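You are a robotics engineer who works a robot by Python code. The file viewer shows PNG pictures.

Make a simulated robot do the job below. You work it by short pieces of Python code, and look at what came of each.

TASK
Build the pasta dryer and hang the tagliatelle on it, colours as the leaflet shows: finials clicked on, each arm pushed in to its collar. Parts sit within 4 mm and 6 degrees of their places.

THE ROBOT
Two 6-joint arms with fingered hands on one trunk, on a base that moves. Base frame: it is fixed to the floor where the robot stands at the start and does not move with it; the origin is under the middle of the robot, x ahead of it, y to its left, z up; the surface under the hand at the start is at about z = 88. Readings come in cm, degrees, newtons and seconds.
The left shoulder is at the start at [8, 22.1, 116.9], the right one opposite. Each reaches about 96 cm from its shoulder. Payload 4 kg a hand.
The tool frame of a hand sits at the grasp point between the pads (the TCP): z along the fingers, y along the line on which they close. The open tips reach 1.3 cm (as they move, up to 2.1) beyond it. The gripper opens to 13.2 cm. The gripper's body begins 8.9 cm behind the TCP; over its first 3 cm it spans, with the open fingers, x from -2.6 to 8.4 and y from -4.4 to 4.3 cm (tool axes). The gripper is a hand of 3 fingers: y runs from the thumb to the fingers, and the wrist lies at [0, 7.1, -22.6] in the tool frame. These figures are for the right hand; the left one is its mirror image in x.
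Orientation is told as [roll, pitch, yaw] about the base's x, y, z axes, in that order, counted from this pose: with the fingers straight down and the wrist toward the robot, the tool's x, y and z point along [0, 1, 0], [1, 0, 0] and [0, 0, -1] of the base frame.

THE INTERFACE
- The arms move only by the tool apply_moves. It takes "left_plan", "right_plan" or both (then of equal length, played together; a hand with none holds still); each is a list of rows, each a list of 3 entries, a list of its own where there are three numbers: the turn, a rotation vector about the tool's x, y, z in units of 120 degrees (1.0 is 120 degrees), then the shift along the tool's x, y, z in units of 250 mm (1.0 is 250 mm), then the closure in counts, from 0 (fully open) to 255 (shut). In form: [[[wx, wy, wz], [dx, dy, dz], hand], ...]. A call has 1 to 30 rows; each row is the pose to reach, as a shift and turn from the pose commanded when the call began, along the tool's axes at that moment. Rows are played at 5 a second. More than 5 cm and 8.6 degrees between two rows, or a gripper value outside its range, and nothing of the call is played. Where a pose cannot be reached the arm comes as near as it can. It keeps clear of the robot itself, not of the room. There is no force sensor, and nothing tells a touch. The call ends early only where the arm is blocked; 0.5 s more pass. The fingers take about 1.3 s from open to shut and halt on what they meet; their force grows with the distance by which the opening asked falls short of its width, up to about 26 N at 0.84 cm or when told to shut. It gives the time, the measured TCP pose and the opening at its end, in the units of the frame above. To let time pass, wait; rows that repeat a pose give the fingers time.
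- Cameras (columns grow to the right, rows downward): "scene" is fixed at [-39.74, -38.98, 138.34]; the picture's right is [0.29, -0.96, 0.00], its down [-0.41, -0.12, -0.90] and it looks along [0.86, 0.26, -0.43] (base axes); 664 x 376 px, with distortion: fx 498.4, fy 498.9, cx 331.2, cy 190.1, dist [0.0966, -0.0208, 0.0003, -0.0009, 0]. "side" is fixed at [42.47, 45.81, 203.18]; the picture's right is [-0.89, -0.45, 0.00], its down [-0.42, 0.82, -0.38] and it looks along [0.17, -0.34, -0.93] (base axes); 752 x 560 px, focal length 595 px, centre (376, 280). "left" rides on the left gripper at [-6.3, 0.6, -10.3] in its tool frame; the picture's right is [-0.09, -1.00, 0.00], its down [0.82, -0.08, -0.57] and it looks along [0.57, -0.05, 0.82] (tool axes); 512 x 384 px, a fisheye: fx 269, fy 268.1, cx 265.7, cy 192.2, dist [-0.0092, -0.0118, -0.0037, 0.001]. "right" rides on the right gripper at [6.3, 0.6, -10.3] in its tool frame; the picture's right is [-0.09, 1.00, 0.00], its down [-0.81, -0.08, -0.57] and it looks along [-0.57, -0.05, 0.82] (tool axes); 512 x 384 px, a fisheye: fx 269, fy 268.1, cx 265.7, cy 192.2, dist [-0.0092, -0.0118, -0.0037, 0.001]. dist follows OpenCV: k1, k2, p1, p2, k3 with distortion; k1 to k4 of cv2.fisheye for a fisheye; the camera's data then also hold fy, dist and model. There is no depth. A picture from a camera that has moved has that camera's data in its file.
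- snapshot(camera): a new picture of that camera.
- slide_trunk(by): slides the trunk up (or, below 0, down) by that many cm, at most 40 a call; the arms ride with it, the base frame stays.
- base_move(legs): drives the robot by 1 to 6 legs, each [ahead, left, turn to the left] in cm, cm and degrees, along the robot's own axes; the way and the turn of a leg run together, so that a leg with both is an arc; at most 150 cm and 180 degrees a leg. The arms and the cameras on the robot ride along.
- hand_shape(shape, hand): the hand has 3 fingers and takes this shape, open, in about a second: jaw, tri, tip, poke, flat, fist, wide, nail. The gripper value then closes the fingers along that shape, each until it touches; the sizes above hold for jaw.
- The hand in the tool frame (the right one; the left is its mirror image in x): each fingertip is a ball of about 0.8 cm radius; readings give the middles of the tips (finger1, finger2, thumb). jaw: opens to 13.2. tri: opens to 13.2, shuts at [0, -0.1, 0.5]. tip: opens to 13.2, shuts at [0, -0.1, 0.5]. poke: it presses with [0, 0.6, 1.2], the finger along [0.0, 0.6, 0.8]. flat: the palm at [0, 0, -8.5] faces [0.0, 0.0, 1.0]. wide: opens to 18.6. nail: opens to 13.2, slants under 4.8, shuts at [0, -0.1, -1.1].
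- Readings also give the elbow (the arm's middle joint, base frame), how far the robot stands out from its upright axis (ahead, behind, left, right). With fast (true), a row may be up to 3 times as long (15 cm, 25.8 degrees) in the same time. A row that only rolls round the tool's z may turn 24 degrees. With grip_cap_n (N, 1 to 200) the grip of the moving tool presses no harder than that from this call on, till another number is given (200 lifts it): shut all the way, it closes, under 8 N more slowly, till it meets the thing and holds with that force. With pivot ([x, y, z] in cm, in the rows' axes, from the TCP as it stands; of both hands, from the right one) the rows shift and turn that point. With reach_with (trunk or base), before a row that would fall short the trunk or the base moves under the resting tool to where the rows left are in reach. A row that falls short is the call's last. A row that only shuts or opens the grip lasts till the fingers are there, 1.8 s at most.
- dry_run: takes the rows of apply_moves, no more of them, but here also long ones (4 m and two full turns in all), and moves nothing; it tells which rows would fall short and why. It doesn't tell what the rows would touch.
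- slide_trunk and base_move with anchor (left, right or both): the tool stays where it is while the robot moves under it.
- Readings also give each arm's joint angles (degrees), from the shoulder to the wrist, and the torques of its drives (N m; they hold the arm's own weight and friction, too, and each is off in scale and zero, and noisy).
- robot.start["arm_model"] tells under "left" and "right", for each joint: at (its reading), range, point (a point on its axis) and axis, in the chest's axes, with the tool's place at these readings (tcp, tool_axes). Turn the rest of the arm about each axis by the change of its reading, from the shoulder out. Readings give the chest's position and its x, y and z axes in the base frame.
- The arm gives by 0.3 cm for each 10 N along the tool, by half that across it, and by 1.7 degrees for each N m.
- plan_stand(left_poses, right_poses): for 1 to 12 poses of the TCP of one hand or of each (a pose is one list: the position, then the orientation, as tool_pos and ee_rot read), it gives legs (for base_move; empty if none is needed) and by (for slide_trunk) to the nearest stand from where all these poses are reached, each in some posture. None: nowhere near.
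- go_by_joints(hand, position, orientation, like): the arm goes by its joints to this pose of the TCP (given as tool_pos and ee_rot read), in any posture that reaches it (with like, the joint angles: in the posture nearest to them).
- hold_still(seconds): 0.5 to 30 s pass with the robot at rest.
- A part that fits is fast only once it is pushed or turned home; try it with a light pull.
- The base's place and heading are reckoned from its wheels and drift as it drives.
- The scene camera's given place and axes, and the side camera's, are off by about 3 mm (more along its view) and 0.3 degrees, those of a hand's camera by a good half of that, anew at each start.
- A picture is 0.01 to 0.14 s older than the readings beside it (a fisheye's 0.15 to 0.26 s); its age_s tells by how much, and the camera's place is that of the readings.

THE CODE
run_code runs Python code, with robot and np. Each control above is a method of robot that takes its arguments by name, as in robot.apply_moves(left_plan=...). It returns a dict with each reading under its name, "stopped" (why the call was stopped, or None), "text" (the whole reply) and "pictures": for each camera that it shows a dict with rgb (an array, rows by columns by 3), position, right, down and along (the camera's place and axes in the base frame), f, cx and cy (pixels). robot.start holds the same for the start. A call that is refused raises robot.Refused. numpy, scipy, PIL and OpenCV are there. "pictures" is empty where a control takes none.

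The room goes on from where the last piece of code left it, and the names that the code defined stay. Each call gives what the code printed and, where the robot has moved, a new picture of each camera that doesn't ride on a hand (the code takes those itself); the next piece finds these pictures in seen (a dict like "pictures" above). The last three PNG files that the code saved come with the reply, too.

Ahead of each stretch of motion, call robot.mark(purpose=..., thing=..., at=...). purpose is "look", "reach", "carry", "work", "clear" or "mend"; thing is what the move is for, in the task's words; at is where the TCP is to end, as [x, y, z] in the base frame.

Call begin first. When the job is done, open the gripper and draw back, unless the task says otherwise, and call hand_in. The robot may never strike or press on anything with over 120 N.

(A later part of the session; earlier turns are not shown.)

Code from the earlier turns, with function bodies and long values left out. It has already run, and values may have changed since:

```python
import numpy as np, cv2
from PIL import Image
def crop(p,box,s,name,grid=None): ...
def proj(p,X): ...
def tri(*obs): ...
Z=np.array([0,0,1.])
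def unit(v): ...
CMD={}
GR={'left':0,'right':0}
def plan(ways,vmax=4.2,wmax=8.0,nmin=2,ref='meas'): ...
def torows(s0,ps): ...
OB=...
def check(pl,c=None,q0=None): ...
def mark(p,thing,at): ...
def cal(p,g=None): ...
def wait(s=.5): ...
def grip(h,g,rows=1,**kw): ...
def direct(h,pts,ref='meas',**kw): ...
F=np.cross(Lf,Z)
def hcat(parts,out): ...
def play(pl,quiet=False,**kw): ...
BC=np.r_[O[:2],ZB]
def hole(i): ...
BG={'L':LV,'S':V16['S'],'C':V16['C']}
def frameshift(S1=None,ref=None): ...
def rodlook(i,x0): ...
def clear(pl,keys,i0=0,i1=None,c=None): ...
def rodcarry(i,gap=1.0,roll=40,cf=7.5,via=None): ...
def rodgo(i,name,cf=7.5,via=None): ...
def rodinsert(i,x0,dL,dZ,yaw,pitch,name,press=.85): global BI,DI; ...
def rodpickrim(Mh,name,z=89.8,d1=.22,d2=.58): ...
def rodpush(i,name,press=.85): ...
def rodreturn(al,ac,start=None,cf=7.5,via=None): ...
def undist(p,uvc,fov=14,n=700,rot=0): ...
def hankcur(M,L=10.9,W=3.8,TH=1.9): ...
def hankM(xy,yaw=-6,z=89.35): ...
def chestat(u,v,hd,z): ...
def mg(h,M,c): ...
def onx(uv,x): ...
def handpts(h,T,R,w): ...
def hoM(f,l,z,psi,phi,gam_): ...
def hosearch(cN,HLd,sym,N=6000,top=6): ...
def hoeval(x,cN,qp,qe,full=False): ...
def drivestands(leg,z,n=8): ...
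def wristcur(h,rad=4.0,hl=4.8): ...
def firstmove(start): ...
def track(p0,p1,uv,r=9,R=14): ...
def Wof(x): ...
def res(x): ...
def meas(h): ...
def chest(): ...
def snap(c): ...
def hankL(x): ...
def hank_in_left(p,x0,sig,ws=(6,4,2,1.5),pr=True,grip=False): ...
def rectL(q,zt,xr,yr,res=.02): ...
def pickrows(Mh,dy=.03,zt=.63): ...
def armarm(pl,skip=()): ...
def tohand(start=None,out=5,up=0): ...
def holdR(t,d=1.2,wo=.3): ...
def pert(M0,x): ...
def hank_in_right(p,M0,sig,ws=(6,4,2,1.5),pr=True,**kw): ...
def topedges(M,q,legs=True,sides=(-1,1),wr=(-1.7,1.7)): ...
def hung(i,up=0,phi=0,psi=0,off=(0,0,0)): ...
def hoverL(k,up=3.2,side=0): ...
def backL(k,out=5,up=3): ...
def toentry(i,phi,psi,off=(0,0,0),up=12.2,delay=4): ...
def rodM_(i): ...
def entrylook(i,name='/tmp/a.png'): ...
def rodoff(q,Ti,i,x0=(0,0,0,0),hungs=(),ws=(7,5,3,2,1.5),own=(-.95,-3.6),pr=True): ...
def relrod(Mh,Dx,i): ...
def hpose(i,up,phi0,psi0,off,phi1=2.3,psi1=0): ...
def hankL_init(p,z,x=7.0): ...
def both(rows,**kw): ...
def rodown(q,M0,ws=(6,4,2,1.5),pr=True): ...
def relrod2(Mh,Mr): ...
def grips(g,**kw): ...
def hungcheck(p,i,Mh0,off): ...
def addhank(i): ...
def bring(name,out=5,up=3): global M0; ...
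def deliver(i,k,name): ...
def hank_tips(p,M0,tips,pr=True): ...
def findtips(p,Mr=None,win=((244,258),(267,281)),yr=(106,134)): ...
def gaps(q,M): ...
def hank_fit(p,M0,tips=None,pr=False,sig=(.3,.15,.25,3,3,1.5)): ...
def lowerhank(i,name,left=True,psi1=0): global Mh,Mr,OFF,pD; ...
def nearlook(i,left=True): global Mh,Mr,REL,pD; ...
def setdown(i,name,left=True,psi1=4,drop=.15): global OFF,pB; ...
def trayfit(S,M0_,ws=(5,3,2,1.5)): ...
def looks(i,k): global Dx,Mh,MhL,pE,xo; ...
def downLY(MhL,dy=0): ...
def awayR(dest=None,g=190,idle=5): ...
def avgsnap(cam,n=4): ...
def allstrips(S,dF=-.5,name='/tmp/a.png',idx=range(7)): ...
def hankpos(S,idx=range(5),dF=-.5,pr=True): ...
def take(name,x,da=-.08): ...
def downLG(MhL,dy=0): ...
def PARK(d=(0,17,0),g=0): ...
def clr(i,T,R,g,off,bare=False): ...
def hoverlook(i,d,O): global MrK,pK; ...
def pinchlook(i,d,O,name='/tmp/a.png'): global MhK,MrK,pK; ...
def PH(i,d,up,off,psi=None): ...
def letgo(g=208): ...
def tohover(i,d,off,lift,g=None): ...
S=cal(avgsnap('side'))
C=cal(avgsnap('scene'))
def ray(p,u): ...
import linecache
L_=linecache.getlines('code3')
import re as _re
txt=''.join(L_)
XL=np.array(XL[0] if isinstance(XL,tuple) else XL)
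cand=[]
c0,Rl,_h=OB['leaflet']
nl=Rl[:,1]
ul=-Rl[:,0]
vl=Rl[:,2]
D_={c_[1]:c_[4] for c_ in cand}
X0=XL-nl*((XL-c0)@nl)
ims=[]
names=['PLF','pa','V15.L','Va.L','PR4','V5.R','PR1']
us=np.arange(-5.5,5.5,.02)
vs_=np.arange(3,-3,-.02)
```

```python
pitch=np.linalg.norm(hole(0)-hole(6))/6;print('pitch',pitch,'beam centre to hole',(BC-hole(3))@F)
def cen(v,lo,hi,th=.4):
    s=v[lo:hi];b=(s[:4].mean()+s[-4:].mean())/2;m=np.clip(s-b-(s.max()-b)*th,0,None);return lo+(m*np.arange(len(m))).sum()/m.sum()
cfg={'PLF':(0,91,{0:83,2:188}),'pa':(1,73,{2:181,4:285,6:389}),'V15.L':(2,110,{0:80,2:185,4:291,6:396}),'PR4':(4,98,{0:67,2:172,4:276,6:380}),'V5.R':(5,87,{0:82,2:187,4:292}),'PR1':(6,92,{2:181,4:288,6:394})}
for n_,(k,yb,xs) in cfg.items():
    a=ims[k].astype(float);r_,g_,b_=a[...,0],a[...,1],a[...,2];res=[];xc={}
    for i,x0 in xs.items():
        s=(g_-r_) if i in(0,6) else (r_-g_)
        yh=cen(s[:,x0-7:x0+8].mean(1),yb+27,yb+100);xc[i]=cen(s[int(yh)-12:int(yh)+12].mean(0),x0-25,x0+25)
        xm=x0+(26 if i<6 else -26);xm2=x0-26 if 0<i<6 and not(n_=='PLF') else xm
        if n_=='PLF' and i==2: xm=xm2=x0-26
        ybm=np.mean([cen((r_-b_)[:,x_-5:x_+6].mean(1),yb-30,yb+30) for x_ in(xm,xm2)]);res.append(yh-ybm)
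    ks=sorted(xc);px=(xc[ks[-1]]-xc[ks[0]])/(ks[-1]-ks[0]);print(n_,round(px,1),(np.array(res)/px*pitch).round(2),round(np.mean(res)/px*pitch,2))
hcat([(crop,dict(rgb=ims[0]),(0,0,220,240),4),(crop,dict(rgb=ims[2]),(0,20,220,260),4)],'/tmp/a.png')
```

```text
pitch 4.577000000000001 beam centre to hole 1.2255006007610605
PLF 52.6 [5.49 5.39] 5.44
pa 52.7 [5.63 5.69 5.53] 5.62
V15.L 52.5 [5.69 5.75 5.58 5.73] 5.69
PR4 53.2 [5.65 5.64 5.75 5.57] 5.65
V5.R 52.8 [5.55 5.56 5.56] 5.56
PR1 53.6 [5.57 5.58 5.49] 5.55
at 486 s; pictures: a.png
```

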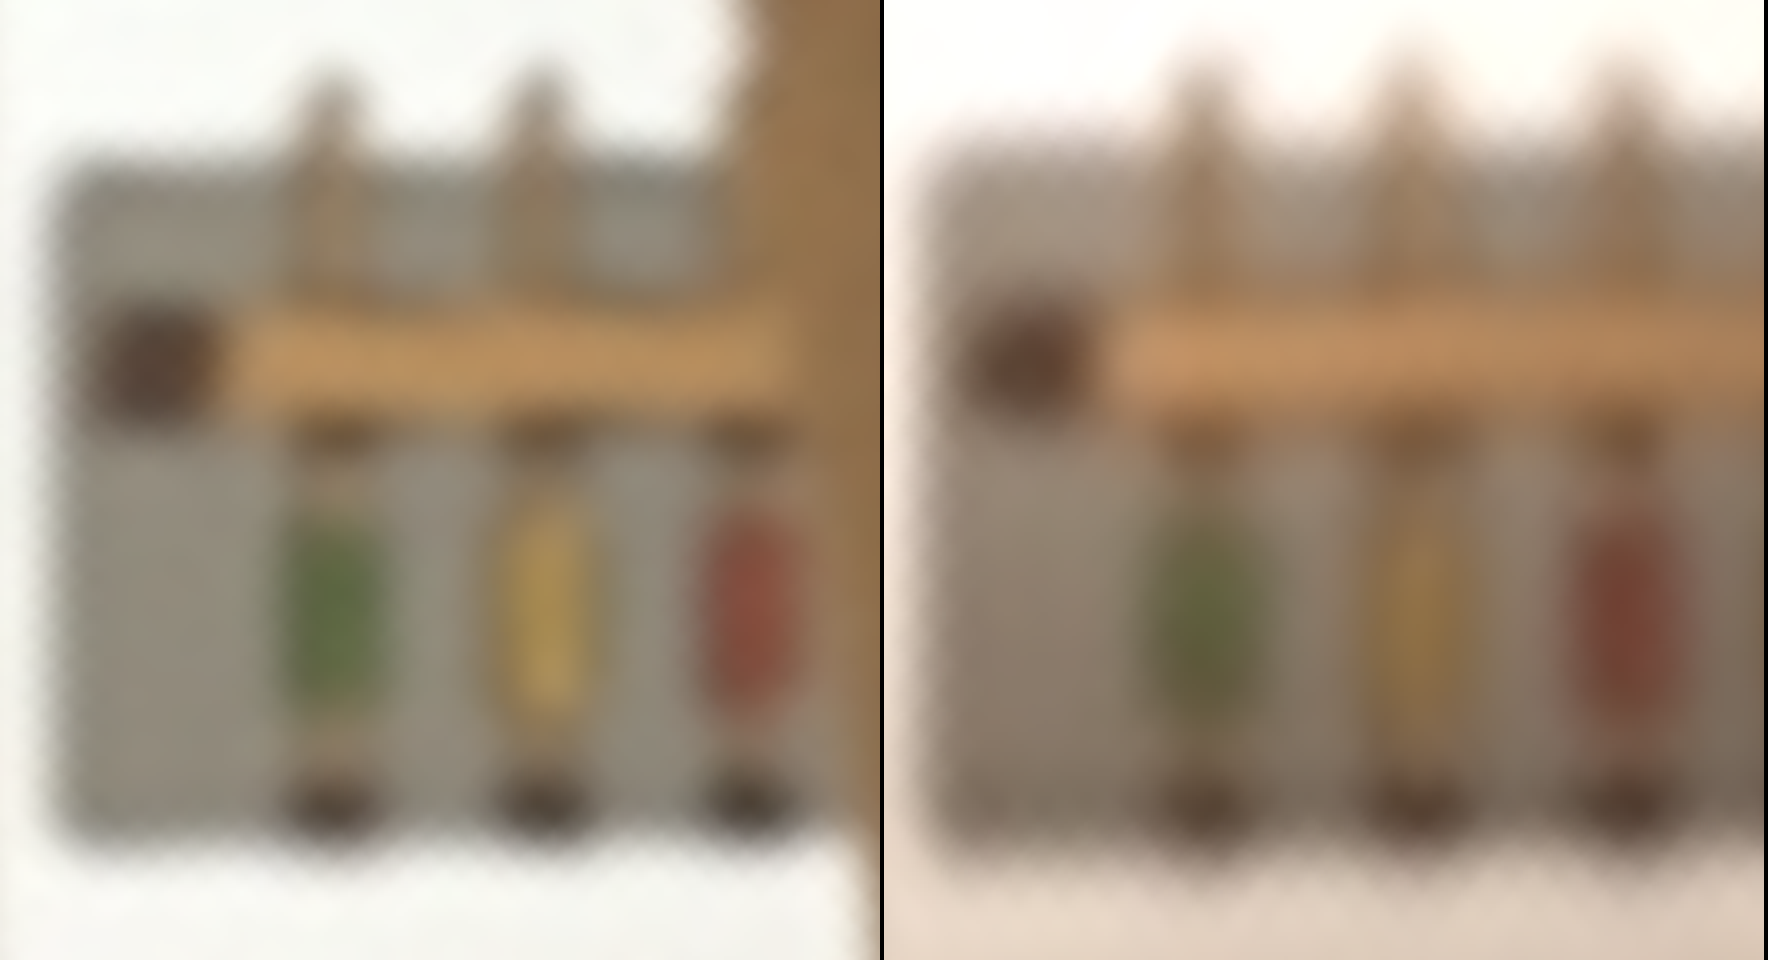

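```python
O0=np.array([-.32,.29,-.18]);d0=1.28
mark('mend','green hank',PH(0,d0,0,O0)[0])
direct('right',[PH(0,d0,u,O0) for u in(2.0,1.2,.5,.12,0)],ref='cmd')
r=pinchlook(0,d0+.15,O0);frameshift()
```

```text
right N 5 at [ 62.07  16.37 116.87] err [ 0.06  0.11 -0.02] ang [ 0.12  0.08 -0.23] w 2.5 t 486.8
fit [0.025, 0.023, -0.157, 0.309, -0.974]
 sd [0.008, 0.008, 0.057, 0.129, 0.769]
   R [0.1, 0.1, 0.3, -0.4, 0.2, -0.2, -0.3, 0.3, -0.6, 0.6, 0.1]
hank [-0.01 -0.    0.06  0.04 -3.14 -0.04] 8 gap res 0.1 tip res None
hank centre is 5.62 from the collar face; rod n 0.00 a -0.76; yaw 0.0 pitch -3.1
tips in the hank frame [[1.61, -2.09, -0.31], [-0.76, -2.13, -0.95], [0.45, 2.13, -0.46]]
 finial L [-0.58 -0.05] 0.96 finial R [-0.64 -0.  ] 0.94
at 487 s; pictures: scene, side, a.png
```

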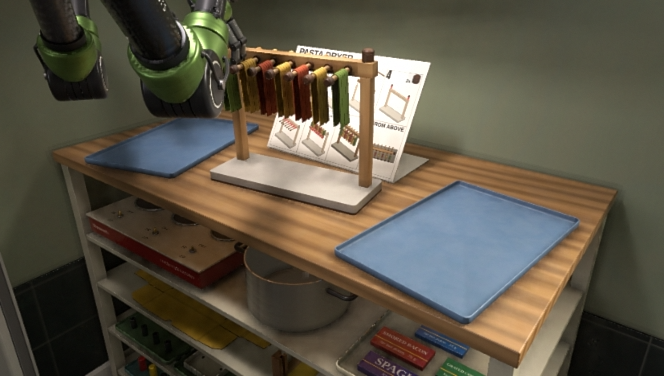

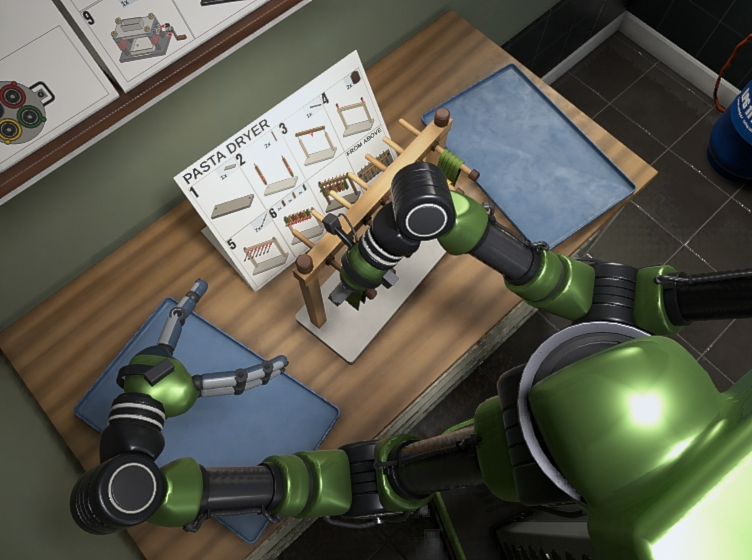

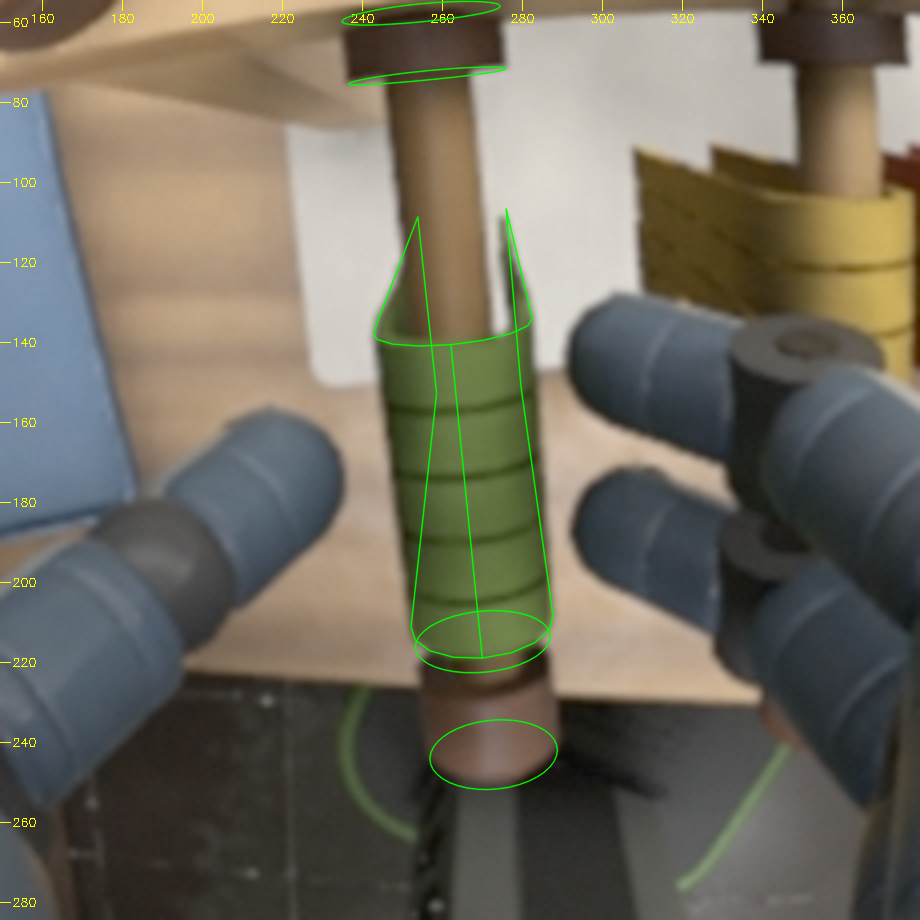

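```python
mark('mend','green hank',PH(0,d0-1.45,0,O0)[0])
grip('right',255,grip_cap_n=3)
direct('right',[PH(0,d0-s,u,O0) for s,u in((0,.15),(.3,.27),(.85,.28),(1.33,.2),(1.45,.08),(1.45,.02))],ref='cmd')
r=pinchlook(0,0,O0);frameshift()
```

```text
right w 1.66 [[1.22, 1.64, 0.49], [-1.22, 1.61, 0.53], [0.0, -1.74, 0.4]] [ 62.03  16.38 116.82]
right N 6 at [ 63.32  15.89 117.02] err [-0.11 -0.06  0.04] ang [ 0.12  0.08 -0.23] w 1.7 t 489.1
fit [0.178, 0.098, 0.022, 0.26, -2.344]
 sd [0.015, 0.009, 0.061, 0.14, 0.614]
   R [-0.2, 0.3, -0.1, 0.1, -0.5, 0.3, 0.5, 0.8, -0.7, -0.9, 0.2]
hank [-0.15  0.08 -0.01  0.05 -0.02 -1.57] 8 gap res 0.2 tip res None
hank centre is 4.38 from the collar face; rod n -0.08 a -0.69; yaw 1.6 pitch -0.0
tips in the hank frame [[1.69, -1.78, -0.39], [-0.67, -1.78, -0.91], [0.4, 1.57, -0.58]]
 finial L [-0.55 -0.04] 0.96 finial R [-0.62  0.  ] 0.94
at 489 s; pictures: scene, side, a.png
```

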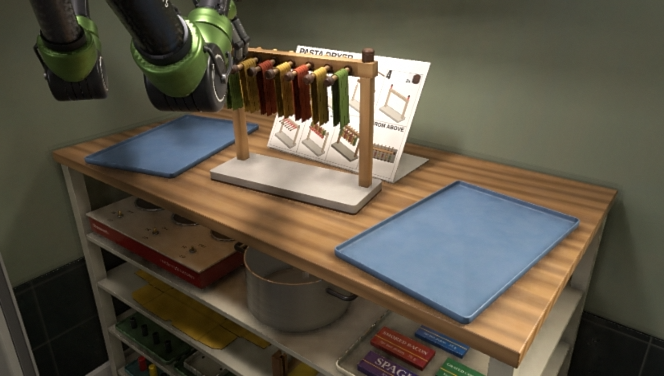

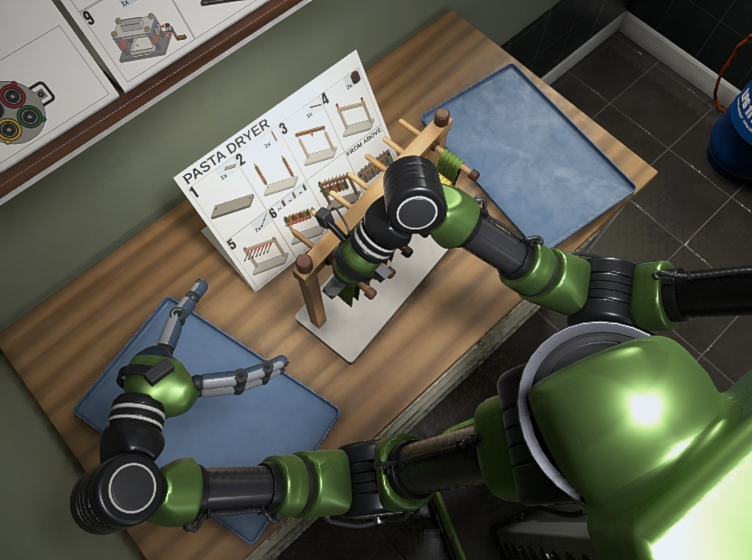

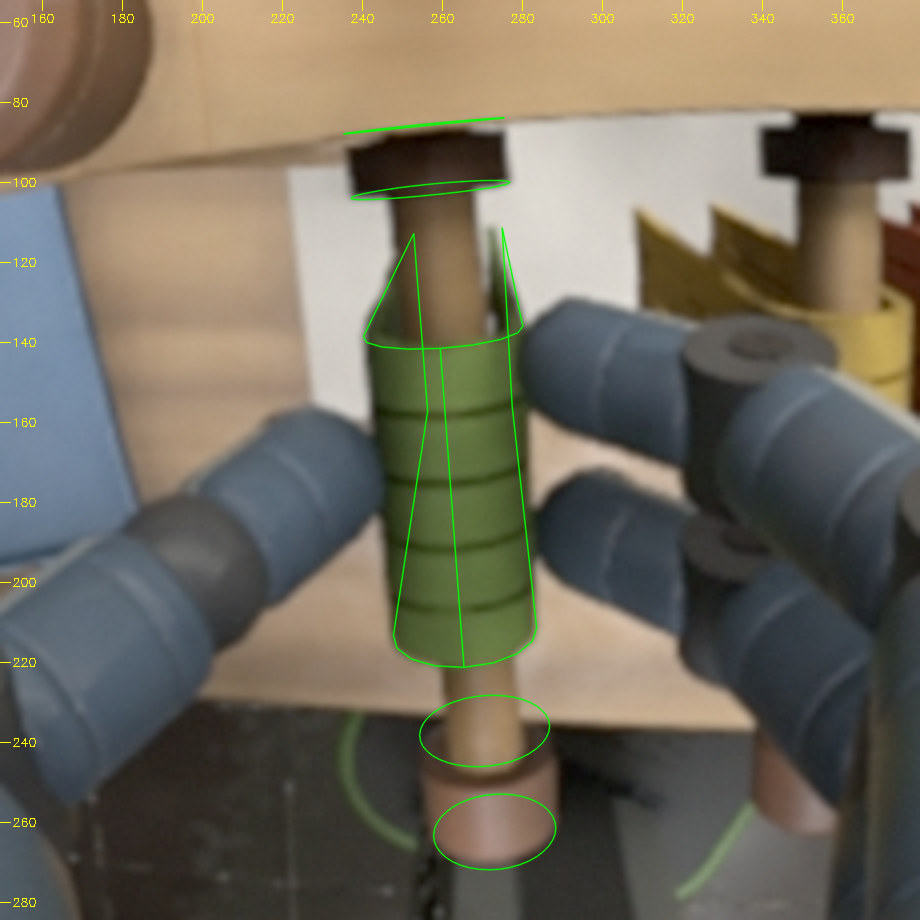

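```python
mark('mend','green hank',PH(0,d0-1.64,0,O0)[0])
direct('right',[PH(0,d0-1.64,.06,O0+[0,-.03,0],-1.2),PH(0,d0-1.64,0,O0+[0,-.03,0],-1.2)],ref='cmd')
r=pinchlook(0,0,O0,'/tmp/b.png')
mark('clear','green hank',CMD['right'][0]);letgo(206)
O1=np.array([-.3,.33,-.16]);d1=-.1
pl=plan({'right':tohover(1,d1,O1,2.9)},ref='cmd',vmax=2.4,wmax=6);check(pl)
cl=[clear({'right':[w]},['hank0','hank1','hank2','finL','postL'],0)[0] for w in pl['right']];print(cl)
assert min(cl[3:])>.6
mark('mend','yellow hank',pl['right'][-1][0]);play(pl);wait()
xr=hoverlook(1,d1,O1);frameshift()
S=cal(avgsnap('side'));hankpos(S,(0,6))
```

```text
right N 2 at [ 63.43  16.   117.11] err [-0.18  0.11  0.14] ang [ 0.27 -0.16 -0.23] w 1.7 t 489.9
fit [0.191, 0.07, 0.028, 0.272, -1.949]
 sd [0.015, 0.008, 0.06, 0.127, 0.635]
   R [-0.2, 0.2, -0.1, 0.1, -0.3, 0.2, 0.2, 0.7, -0.5, -1.0, 0.4]
hank [ 0.01  0.08 -0.07  0.06 -0.05 -1.53] 8 gap res 0.2 tip res None
hank centre is 4.21 from the collar face; rod n -0.08 a -0.63; yaw 1.5 pitch -0.1
tips in the hank frame [[1.7, -1.77, -0.33], [-0.66, -1.78, -0.87], [0.41, 1.57, -0.57]]
right N 2 at [ 63.43  16.02 117.1 ] err [-0.18  0.13  0.13] ang [ 0.27 -0.16 -0.23] w 2.37 t 491.3
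right N 6 margin 15 maxdq 3 min|q6| 94 qend [ -50.   39.    0.   92.   32. -100.  119.] {'postL': (3.2, 1, 2), 'beam': (1.9, 1, 0), 'finL': (3.2, 2, 2), 'rod0': (0.1, 1, 0), 'rod1': (-0.2, 0, 4), 'rod2': (1.4, 6, 1), 'rod3': (5.0, 6, 4), 'hank0': (0.1, 2, 1), 'hank1': (-0.1, 0, 4), 'hank2': (1.5, 6, 1), 'hank3': (5.2, 6, 4)}
 arm-arm 12.7 2
[-0.1, 0.1, 0.1, 1.1, 1.0, 0.8, 0.7]
right N 6 at [ 62.24  11.72 119.63] err [-0.1   0.15  0.16] ang [ 0.1  -0.02 -0.03] w 2.39 t 493.1
fit [-0.045, 0.015, -0.093, 0.311, -1.526]
 sd [0.019, 0.008, 0.086, 0.121, 0.855]
   R [0.1, 0.1, -0.1, -0.0, -0.3, 0.3, 0.3, -0.0, -0.0, -1.4, 0.1]
 finial L [-0.58 -0.04] 0.96 finial R [-0.62 -0.04] 0.92
0 G collar 213 hank 359 761 knob 953 off centre -0.23 by knob -0.24
6 G collar 269 hank 512 754 knob 945 off centre 0.26 by knob -0.23
at 494 s; pictures: scene, side, b.png, a.png, _t.png
```

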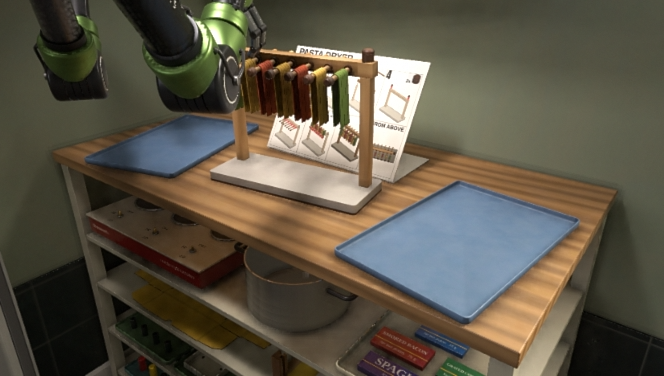

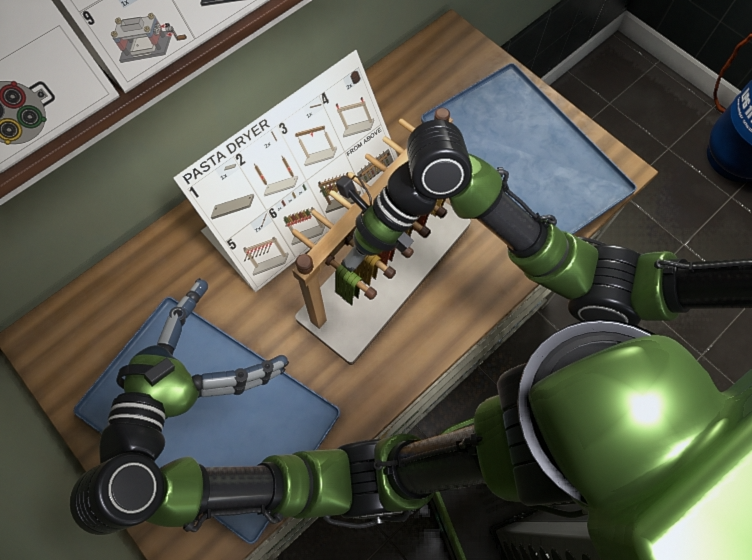

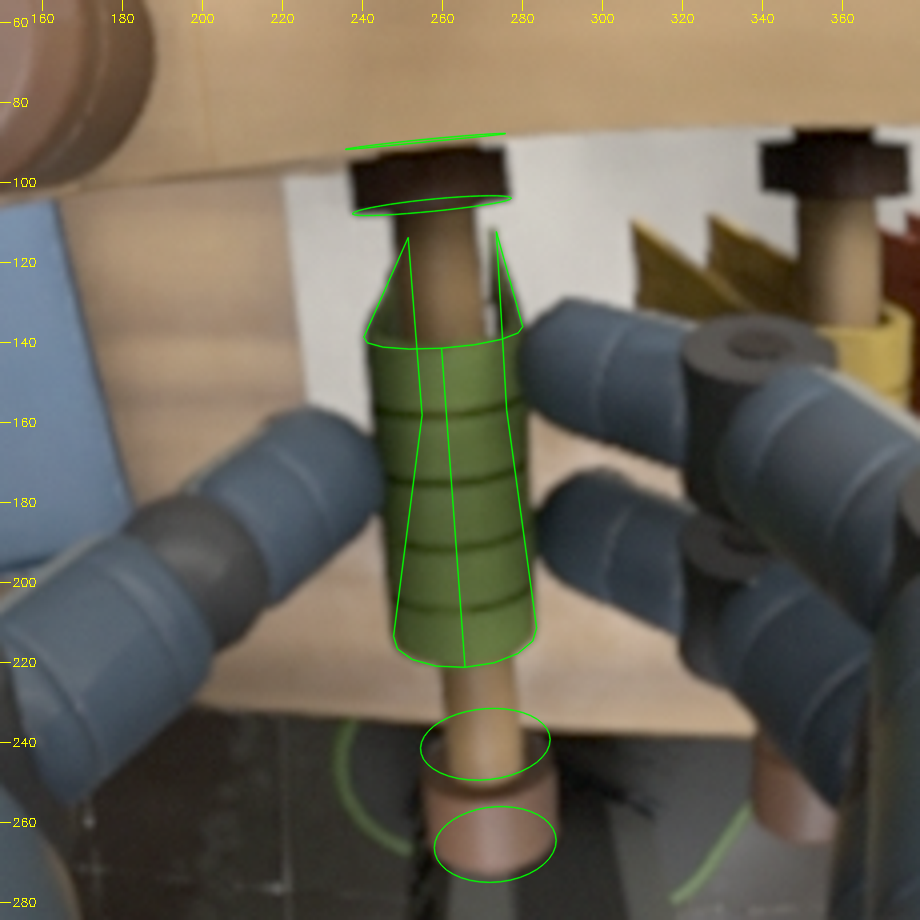

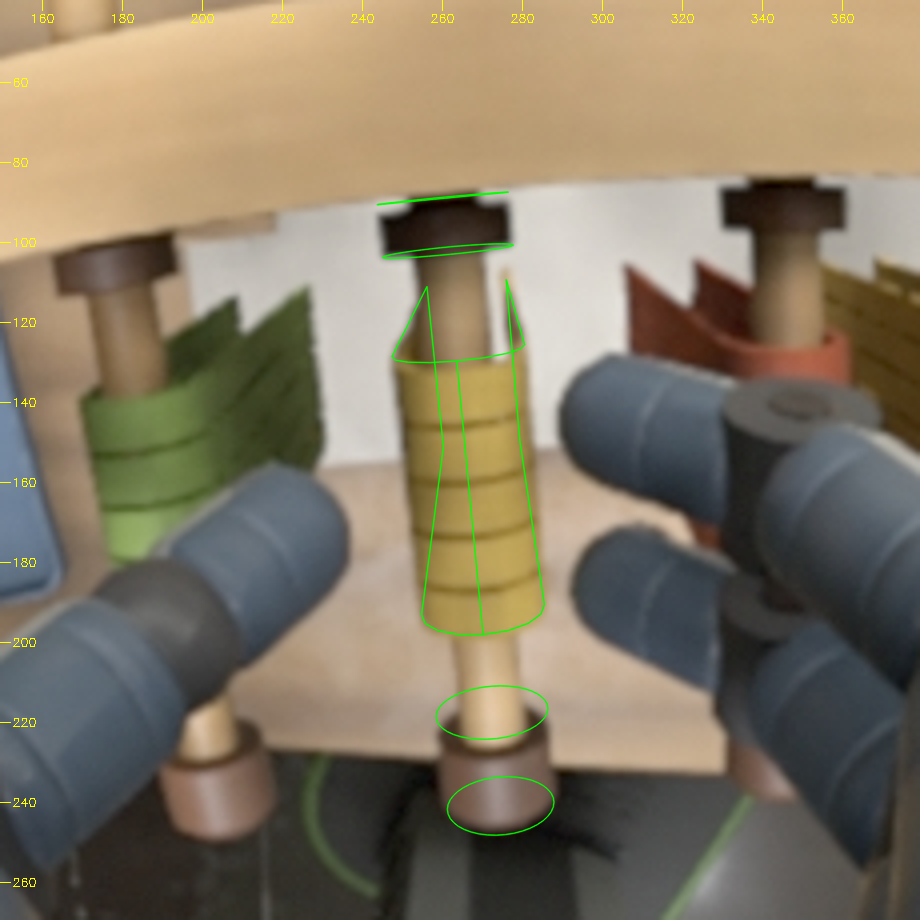

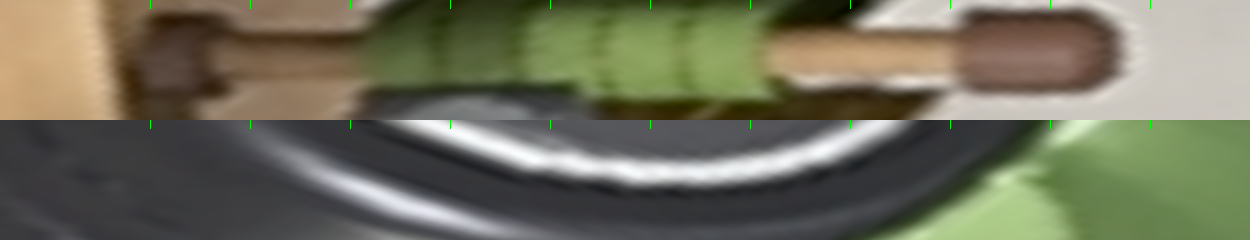

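```python
O1=np.array([-.33,.26,-.22])
mark('mend','yellow hank',PH(1,d1,0,O1)[0])
direct('right',[PH(1,d1,u,O1) for u in(2.0,1.2,.5,.12,0)],ref='cmd')
r=pinchlook(1,0,O1);frameshift()
```

```text
right N 5 at [ 62.18  11.64 116.96] err [-0.24  0.18  0.04] ang [ 0.1  -0.02 -0.03] w 2.39 t 495.0
fit [-0.019, -0.007, 0.09, 0.346, -2.749]
 sd [0.016, 0.007, 0.061, 0.119, 0.613]
   R [-0.0, 0.2, -0.3, 0.2, -0.4, 0.3, 0.3, 0.5, -0.8, -1.0, 0.4]
hank [ 0.03 -0.    0.06  0.04 -1.86 -0.05] 8 gap res 0.2 tip res None
hank centre is 4.17 from the collar face; rod n 0.00 a -0.76; yaw 0.0 pitch -1.9
tips in the hank frame [[1.51, -2.0, -0.53], [-0.8, -2.02, -1.13], [0.31, 2.12, -0.73]]
 finial L [-0.58 -0.04] 0.96 finial R [-0.65  0.  ] 0.94
at 495 s; pictures: scene, side, a.png
```

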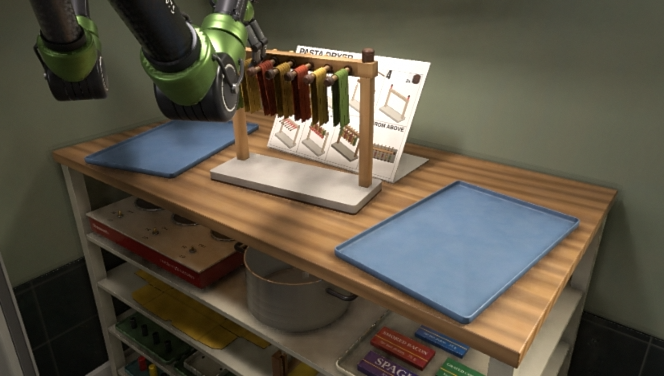

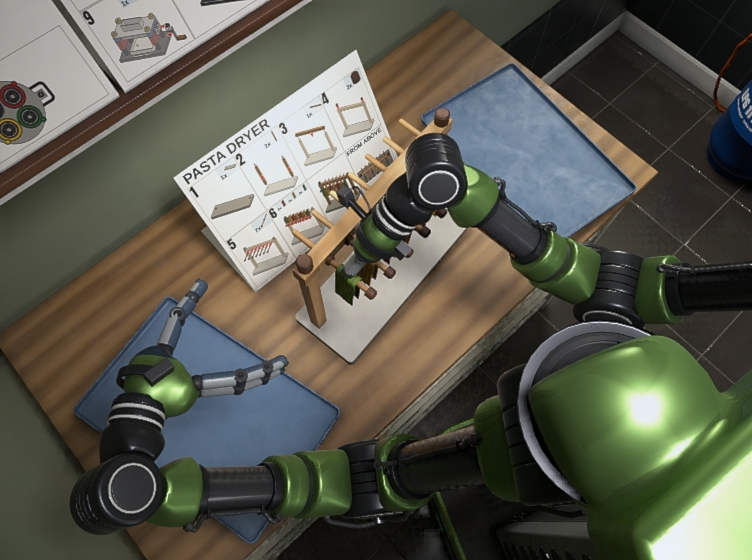

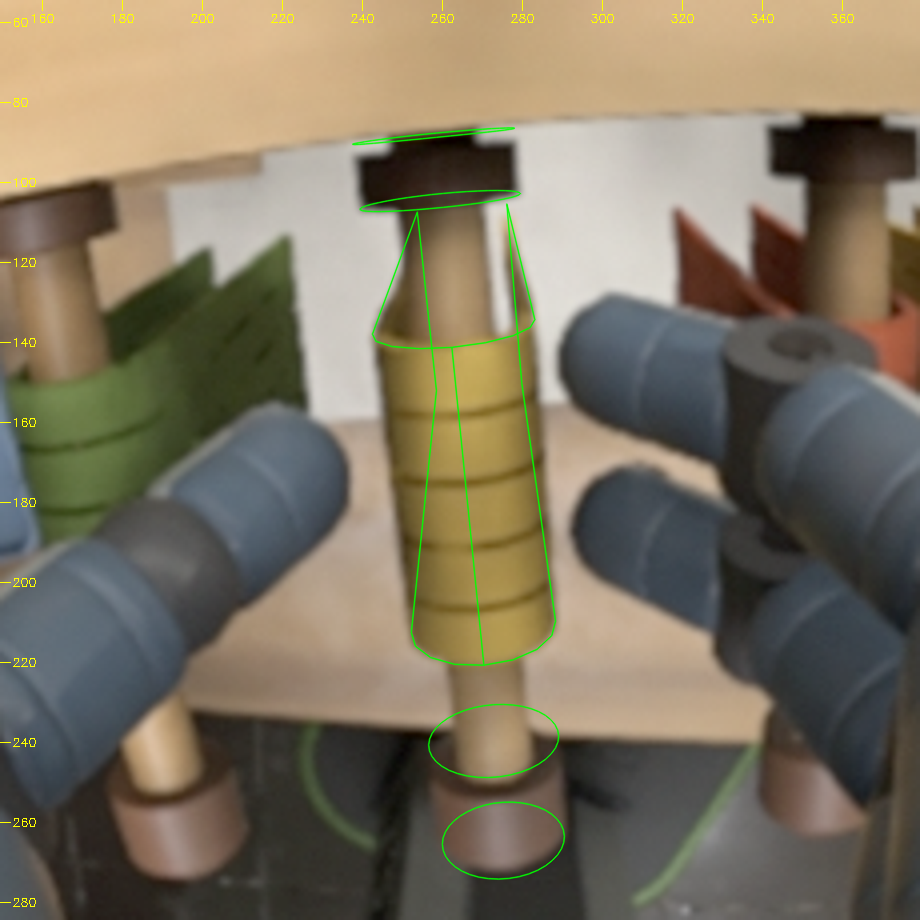

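```python
mark('mend','yellow hank',PH(1,d1+.22,0,O1)[0])
grip('right',255,grip_cap_n=3)
direct('right',[PH(1,d1+s,u,O1+[0,-.03,0]) for s,u in((0,.18),(.1,.27),(.22,.2),(.22,.04))],ref='cmd')
r=pinchlook(1,.15,O1);frameshift()
S=cal(avgsnap('side'));hankpos(S,(0,))
```

```text
right w 1.63 [[1.25, 1.64, 0.5], [-1.21, 1.6, 0.66], [-0.02, -1.84, 0.37]] [ 62.26  11.56 117.  ]
right N 4 at [ 62.01  11.55 117.01] err [-0.18  0.07  0.06] ang [ 0.08 -0.12 -0.03] w 1.55 t 497.2
fit [-0.09, 0.053, -0.076, 0.254, -2.002]
 sd [0.014, 0.008, 0.06, 0.125, 0.614]
   R [-0.1, 0.2, -0.1, 0.0, -0.5, 0.4, 0.2, 0.7, -0.3, -0.6, 0.2]
hank [ 0.    0.06  0.16  0.03 -0.04 -1.46] 8 gap res 0.2 tip res None
hank centre is 4.37 from the collar face; rod n -0.06 a -0.86; yaw 1.5 pitch -0.0
tips in the hank frame [[1.69, -1.74, -0.44], [-0.69, -1.92, -0.95], [0.35, 1.71, -0.6]]
 finial L [-0.58 -0.04] 0.96 finial R [-0.64  0.  ] 0.94
0 G collar 212 hank 371 769 knob 952 off centre -0.12 by knob -0.15
at 497 s; pictures: scene, side, a.png, _t.png
```

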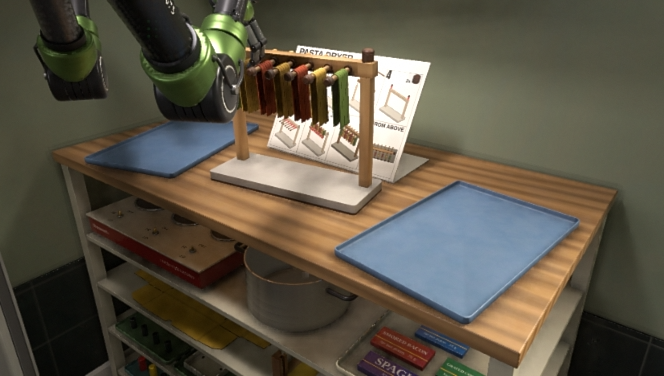

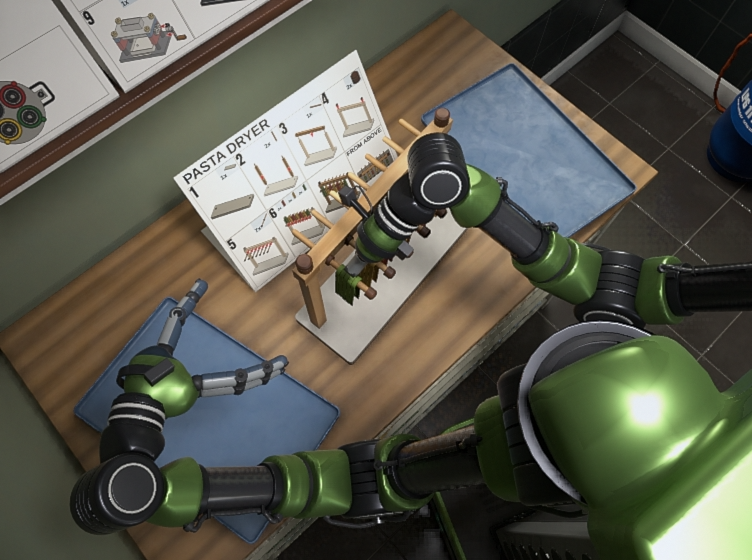

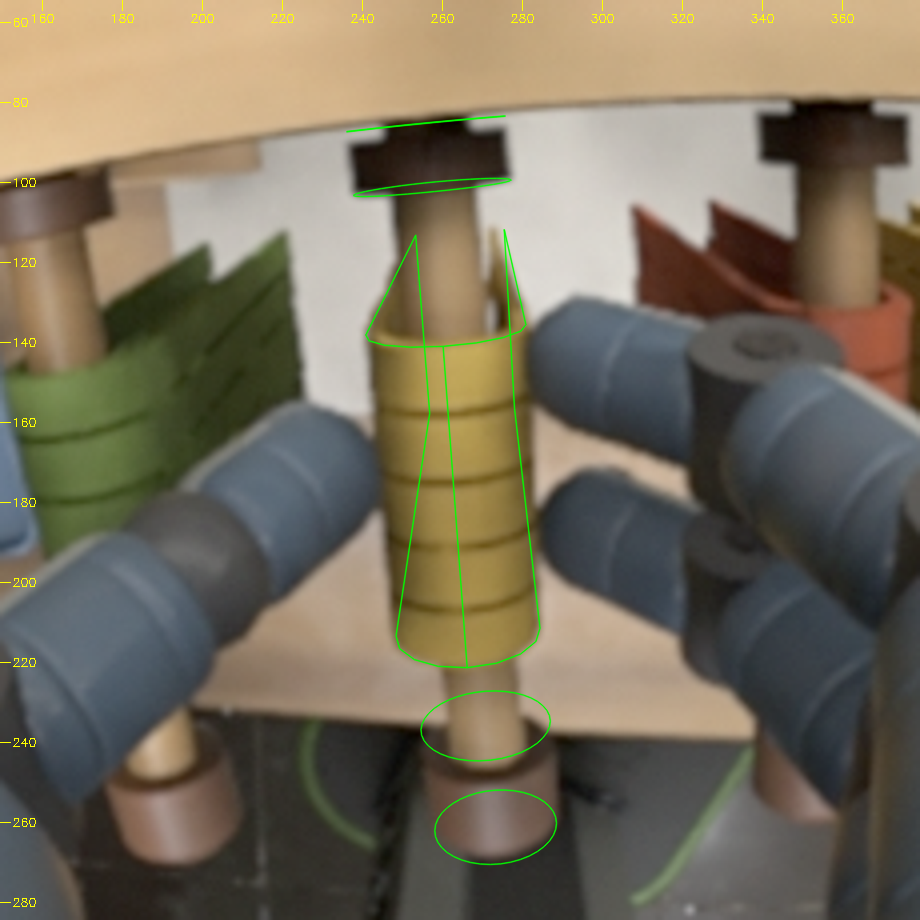

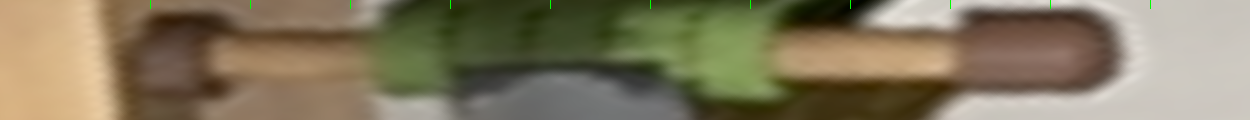

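```python
mark('clear','yellow hank',CMD['right'][0])
T,R=PH(1,d1+.22,-.04,O1+[0,-.03,0]);GR['right']=218;both({'right':[(T,R,218),(T,R,213),(T,R,206)]})
PSI,HH=4,.55;HR=holdR(14)
O6=np.array([-.42,.19,-.15]);d6=-.07
def tohover2(i,d,off,lift):
    T,R=CMD['right'];B=PH(i,d,2.6,off);up=unit(-R[:,2]*.4+Z)
    A=(T+1.2*up,R);A2=(T+lift*up,R);B1=(B[0]+.8*Z+unit((A2[0]-B[0])*[1,1,0])*1.5,B[1])
    return [A+(None,2.2),A2+(None,1.4),B1,B+(None,1.6)]
pl=plan({'right':tohover2(6,d6,O6,3.2)},ref='cmd',vmax=3.2,wmax=6);check(pl)
cl=[clear({'right':[w]},['hank%d'%j for j in range(7)]+['finR','postR'],0)[0] for w in pl['right']];print(cl)
r=robot.dry_run(right_plan=torows(pl['right'][0],pl['right'][1:]));print(r['text'][:60])
assert min(cl[3:])>.6 and 'every row' in r['text']
mark('mend','green hank',pl['right'][-1][0]);play(pl);wait()
xr=hoverlook(6,d6,O6);frameshift()
S=cal(avgsnap('side'));hankpos(S,range(6))
```

```text
right N 3 at [ 61.91  11.65 116.87] err [-0.29  0.17  0.  ] ang [ 0.1  -0.02 -0.03] w 2.51 t 498.6
right N 12 margin 3 maxdq 5 min|q6| 97 qend [ -23.   34.    0.  100.   50. -112.  107.] {'postL': (5.2, 0, 35), 'postR': (2.5, 12, 0), 'beam': (2.3, 0, 0), 'finL': (5.2, 1, 35), 'finR': (2.4, 12, 0), 'rod0': (-0.3, 0, 5), 'rod1': (0.1, 0, 0), 'rod2': (-0.3, 0, 4), 'rod3': (0.8, 6, 1), 'rod4': (0.7, 7, 1), 'rod5': (0.7, 8, 1), 'rod6': (0.4, 11, 1), 'hank0': (-0.0, 0, 5), 'hank1': (0.1, 0, 0), 'hank2': (-0.2, 0, 4), 'hank3': (1.1, 6, 1), 'hank4': (1.1, 7, 1), 'hank5': (1.1, 8, 1), 'hank6': (0.7, 11, 1)}
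 arm-arm 17.2 3
[-0.2, -0.0, 0.1, 1.3, 1.2, 1.1, 1.1, 1.1, 1.1, 1.2, 1.0, 0.7, 0.7]
every row is in reach
right fingertips at the last pose, as 
right N 12 at [ 57.45 -11.01 119.45] err [0.02 0.15 0.01] ang [ 0.1  -0.02 -0.03] w 2.42 t 501.5
fit [-0.063, -0.048, 0.157, 0.435, 0.143]
 sd [0.013, 0.008, 0.051, 0.118, 0.594]
   R [-0.2, 0.1, -0.1, 0.1, -0.7, 0.3, 0.2, -0.2, 0.3, -0.3, -0.1]
 finial L [-0.59 -0.04] 0.96 finial R [-0.64 -0.01] 0.87
0 G collar 213 hank 383 783 knob 955 off centre -0.01 by knob -0.04
1 Y collar 219 hank 395 804 knob 967 off centre 0.07 by knob 0.05
2 R collar 220 hank 387 787 knob 965 off centre -0.06 by knob -0.10
3 Y collar 223 hank 398 815 knob 967 off centre 0.12 by knob 0.16
4 R collar 216 hank 436 834 knob 959 off centre 0.47 by knob 0.43
5 Y collar 229 hank 458 874 knob 973 off centre 0.65 by knob 0.69
at 502 s; pictures: scene, side, a.png, _t.png
```

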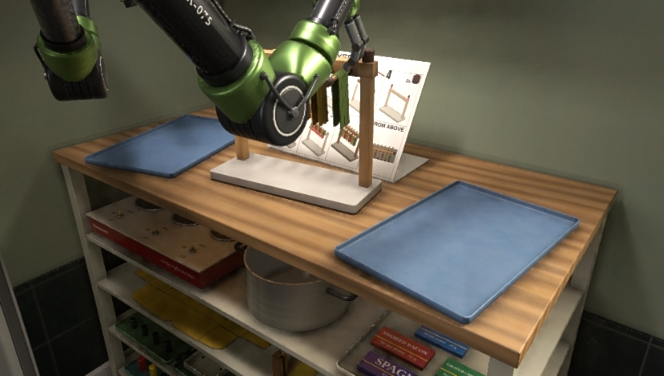

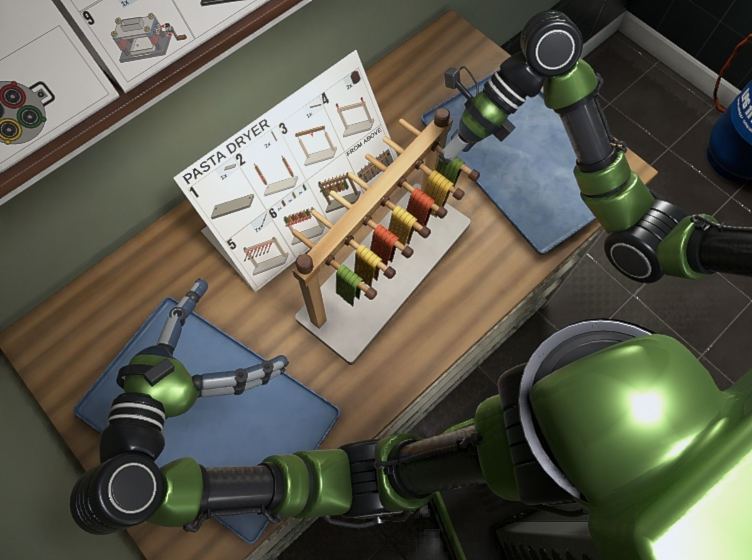

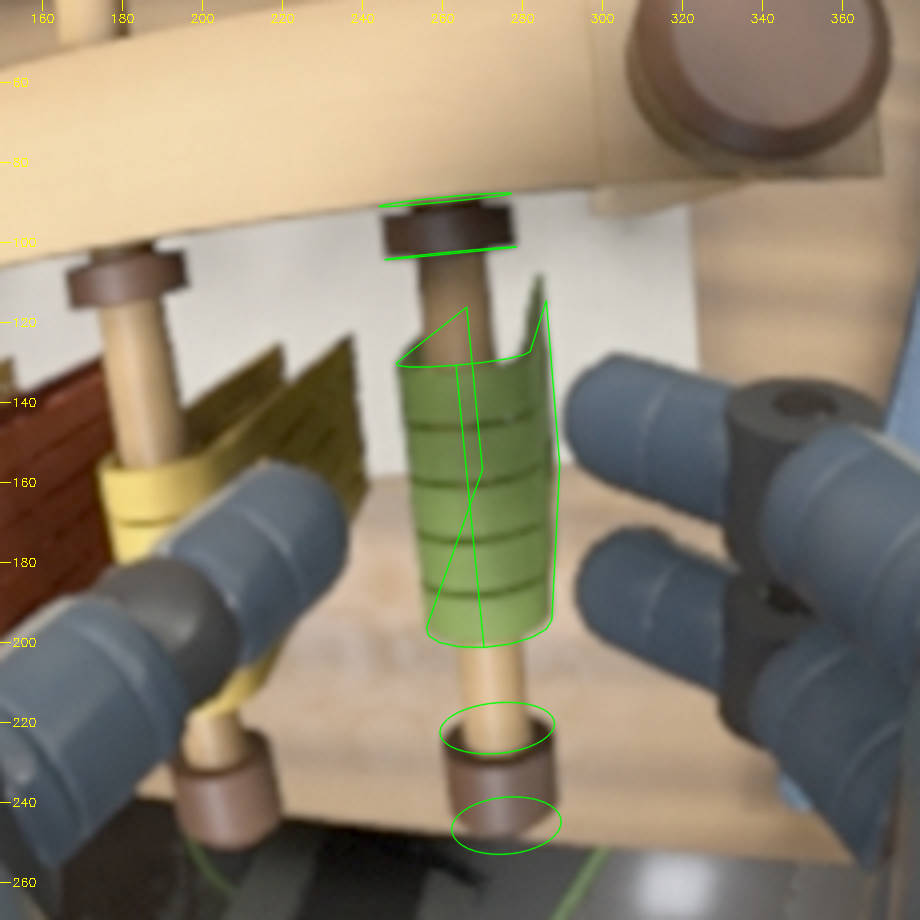

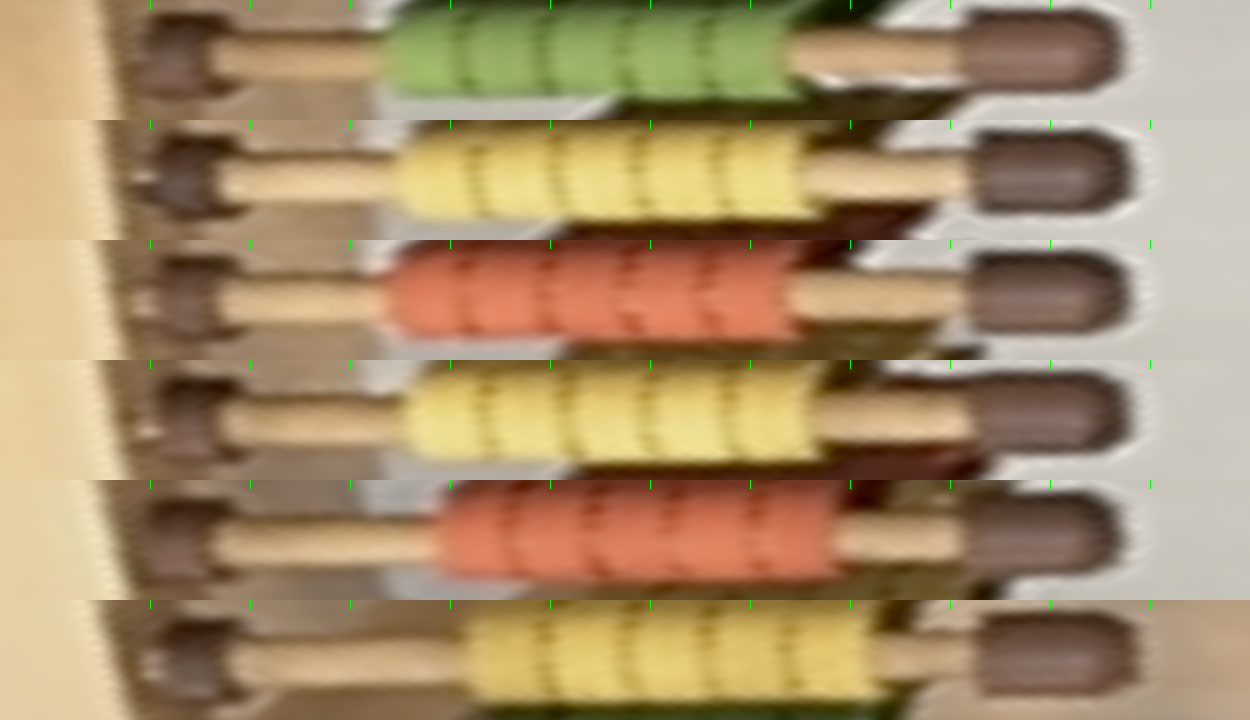

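```python
O6=np.array([-.47,.09,-.16]);d6=-.05
mark('mend','green hank',PH(6,d6,0,O6)[0])
direct('right',[PH(6,d6,u,O6) for u in(2.0,1.2,.5,.12,0)],ref='cmd')
r=pinchlook(6,0,O6);frameshift()
S=cal(avgsnap('side'));hankpos(S,range(6))
```

```text
right N 5 at [ 57.52 -10.94 116.76] err [ 0.01  0.15 -0.08] ang [-0.   -0.   -0.03] w 2.42 t 503.4
fit [0.093, -0.018, -0.044, 0.045, -3.097]
 sd [0.012, 0.009, 0.057, 0.12, 0.572]
   R [-0.0, 0.1, -0.1, 0.0, -0.3, 0.4, 0.2, 0.2, -0.2, -1.1, 0.2]
hank [ 0.    0.   -0.04 -0.03 -0.1  -0.03] 8 gap res 0.1 tip res None
hank centre is 4.21 from the collar face; rod n -0.00 a -0.66; yaw 0.0 pitch -0.1
tips in the hank frame [[1.42, -2.04, -0.55], [-0.91, -2.05, -1.21], [0.33, 2.04, -0.65]]
 finial L [-0.59 -0.04] 0.96 finial R [-0.65 -0.02] 0.91
0 G collar 213 hank 383 783 knob 955 off centre -0.01 by knob -0.04
1 Y collar 219 hank 394 805 knob 967 off centre 0.07 by knob 0.06
2 R collar 220 hank 388 787 knob 965 off centre -0.05 by knob -0.10
3 Y collar 223 hank 399 818 knob 967 off centre 0.14 by knob 0.19
4 R collar 216 hank 434 835 knob 959 off centre 0.47 by knob 0.44
5 Y collar 228 hank 459 876 knob 973 off centre 0.67 by knob 0.71
at 503 s; pictures: scene, side, a.png, _t.png
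```

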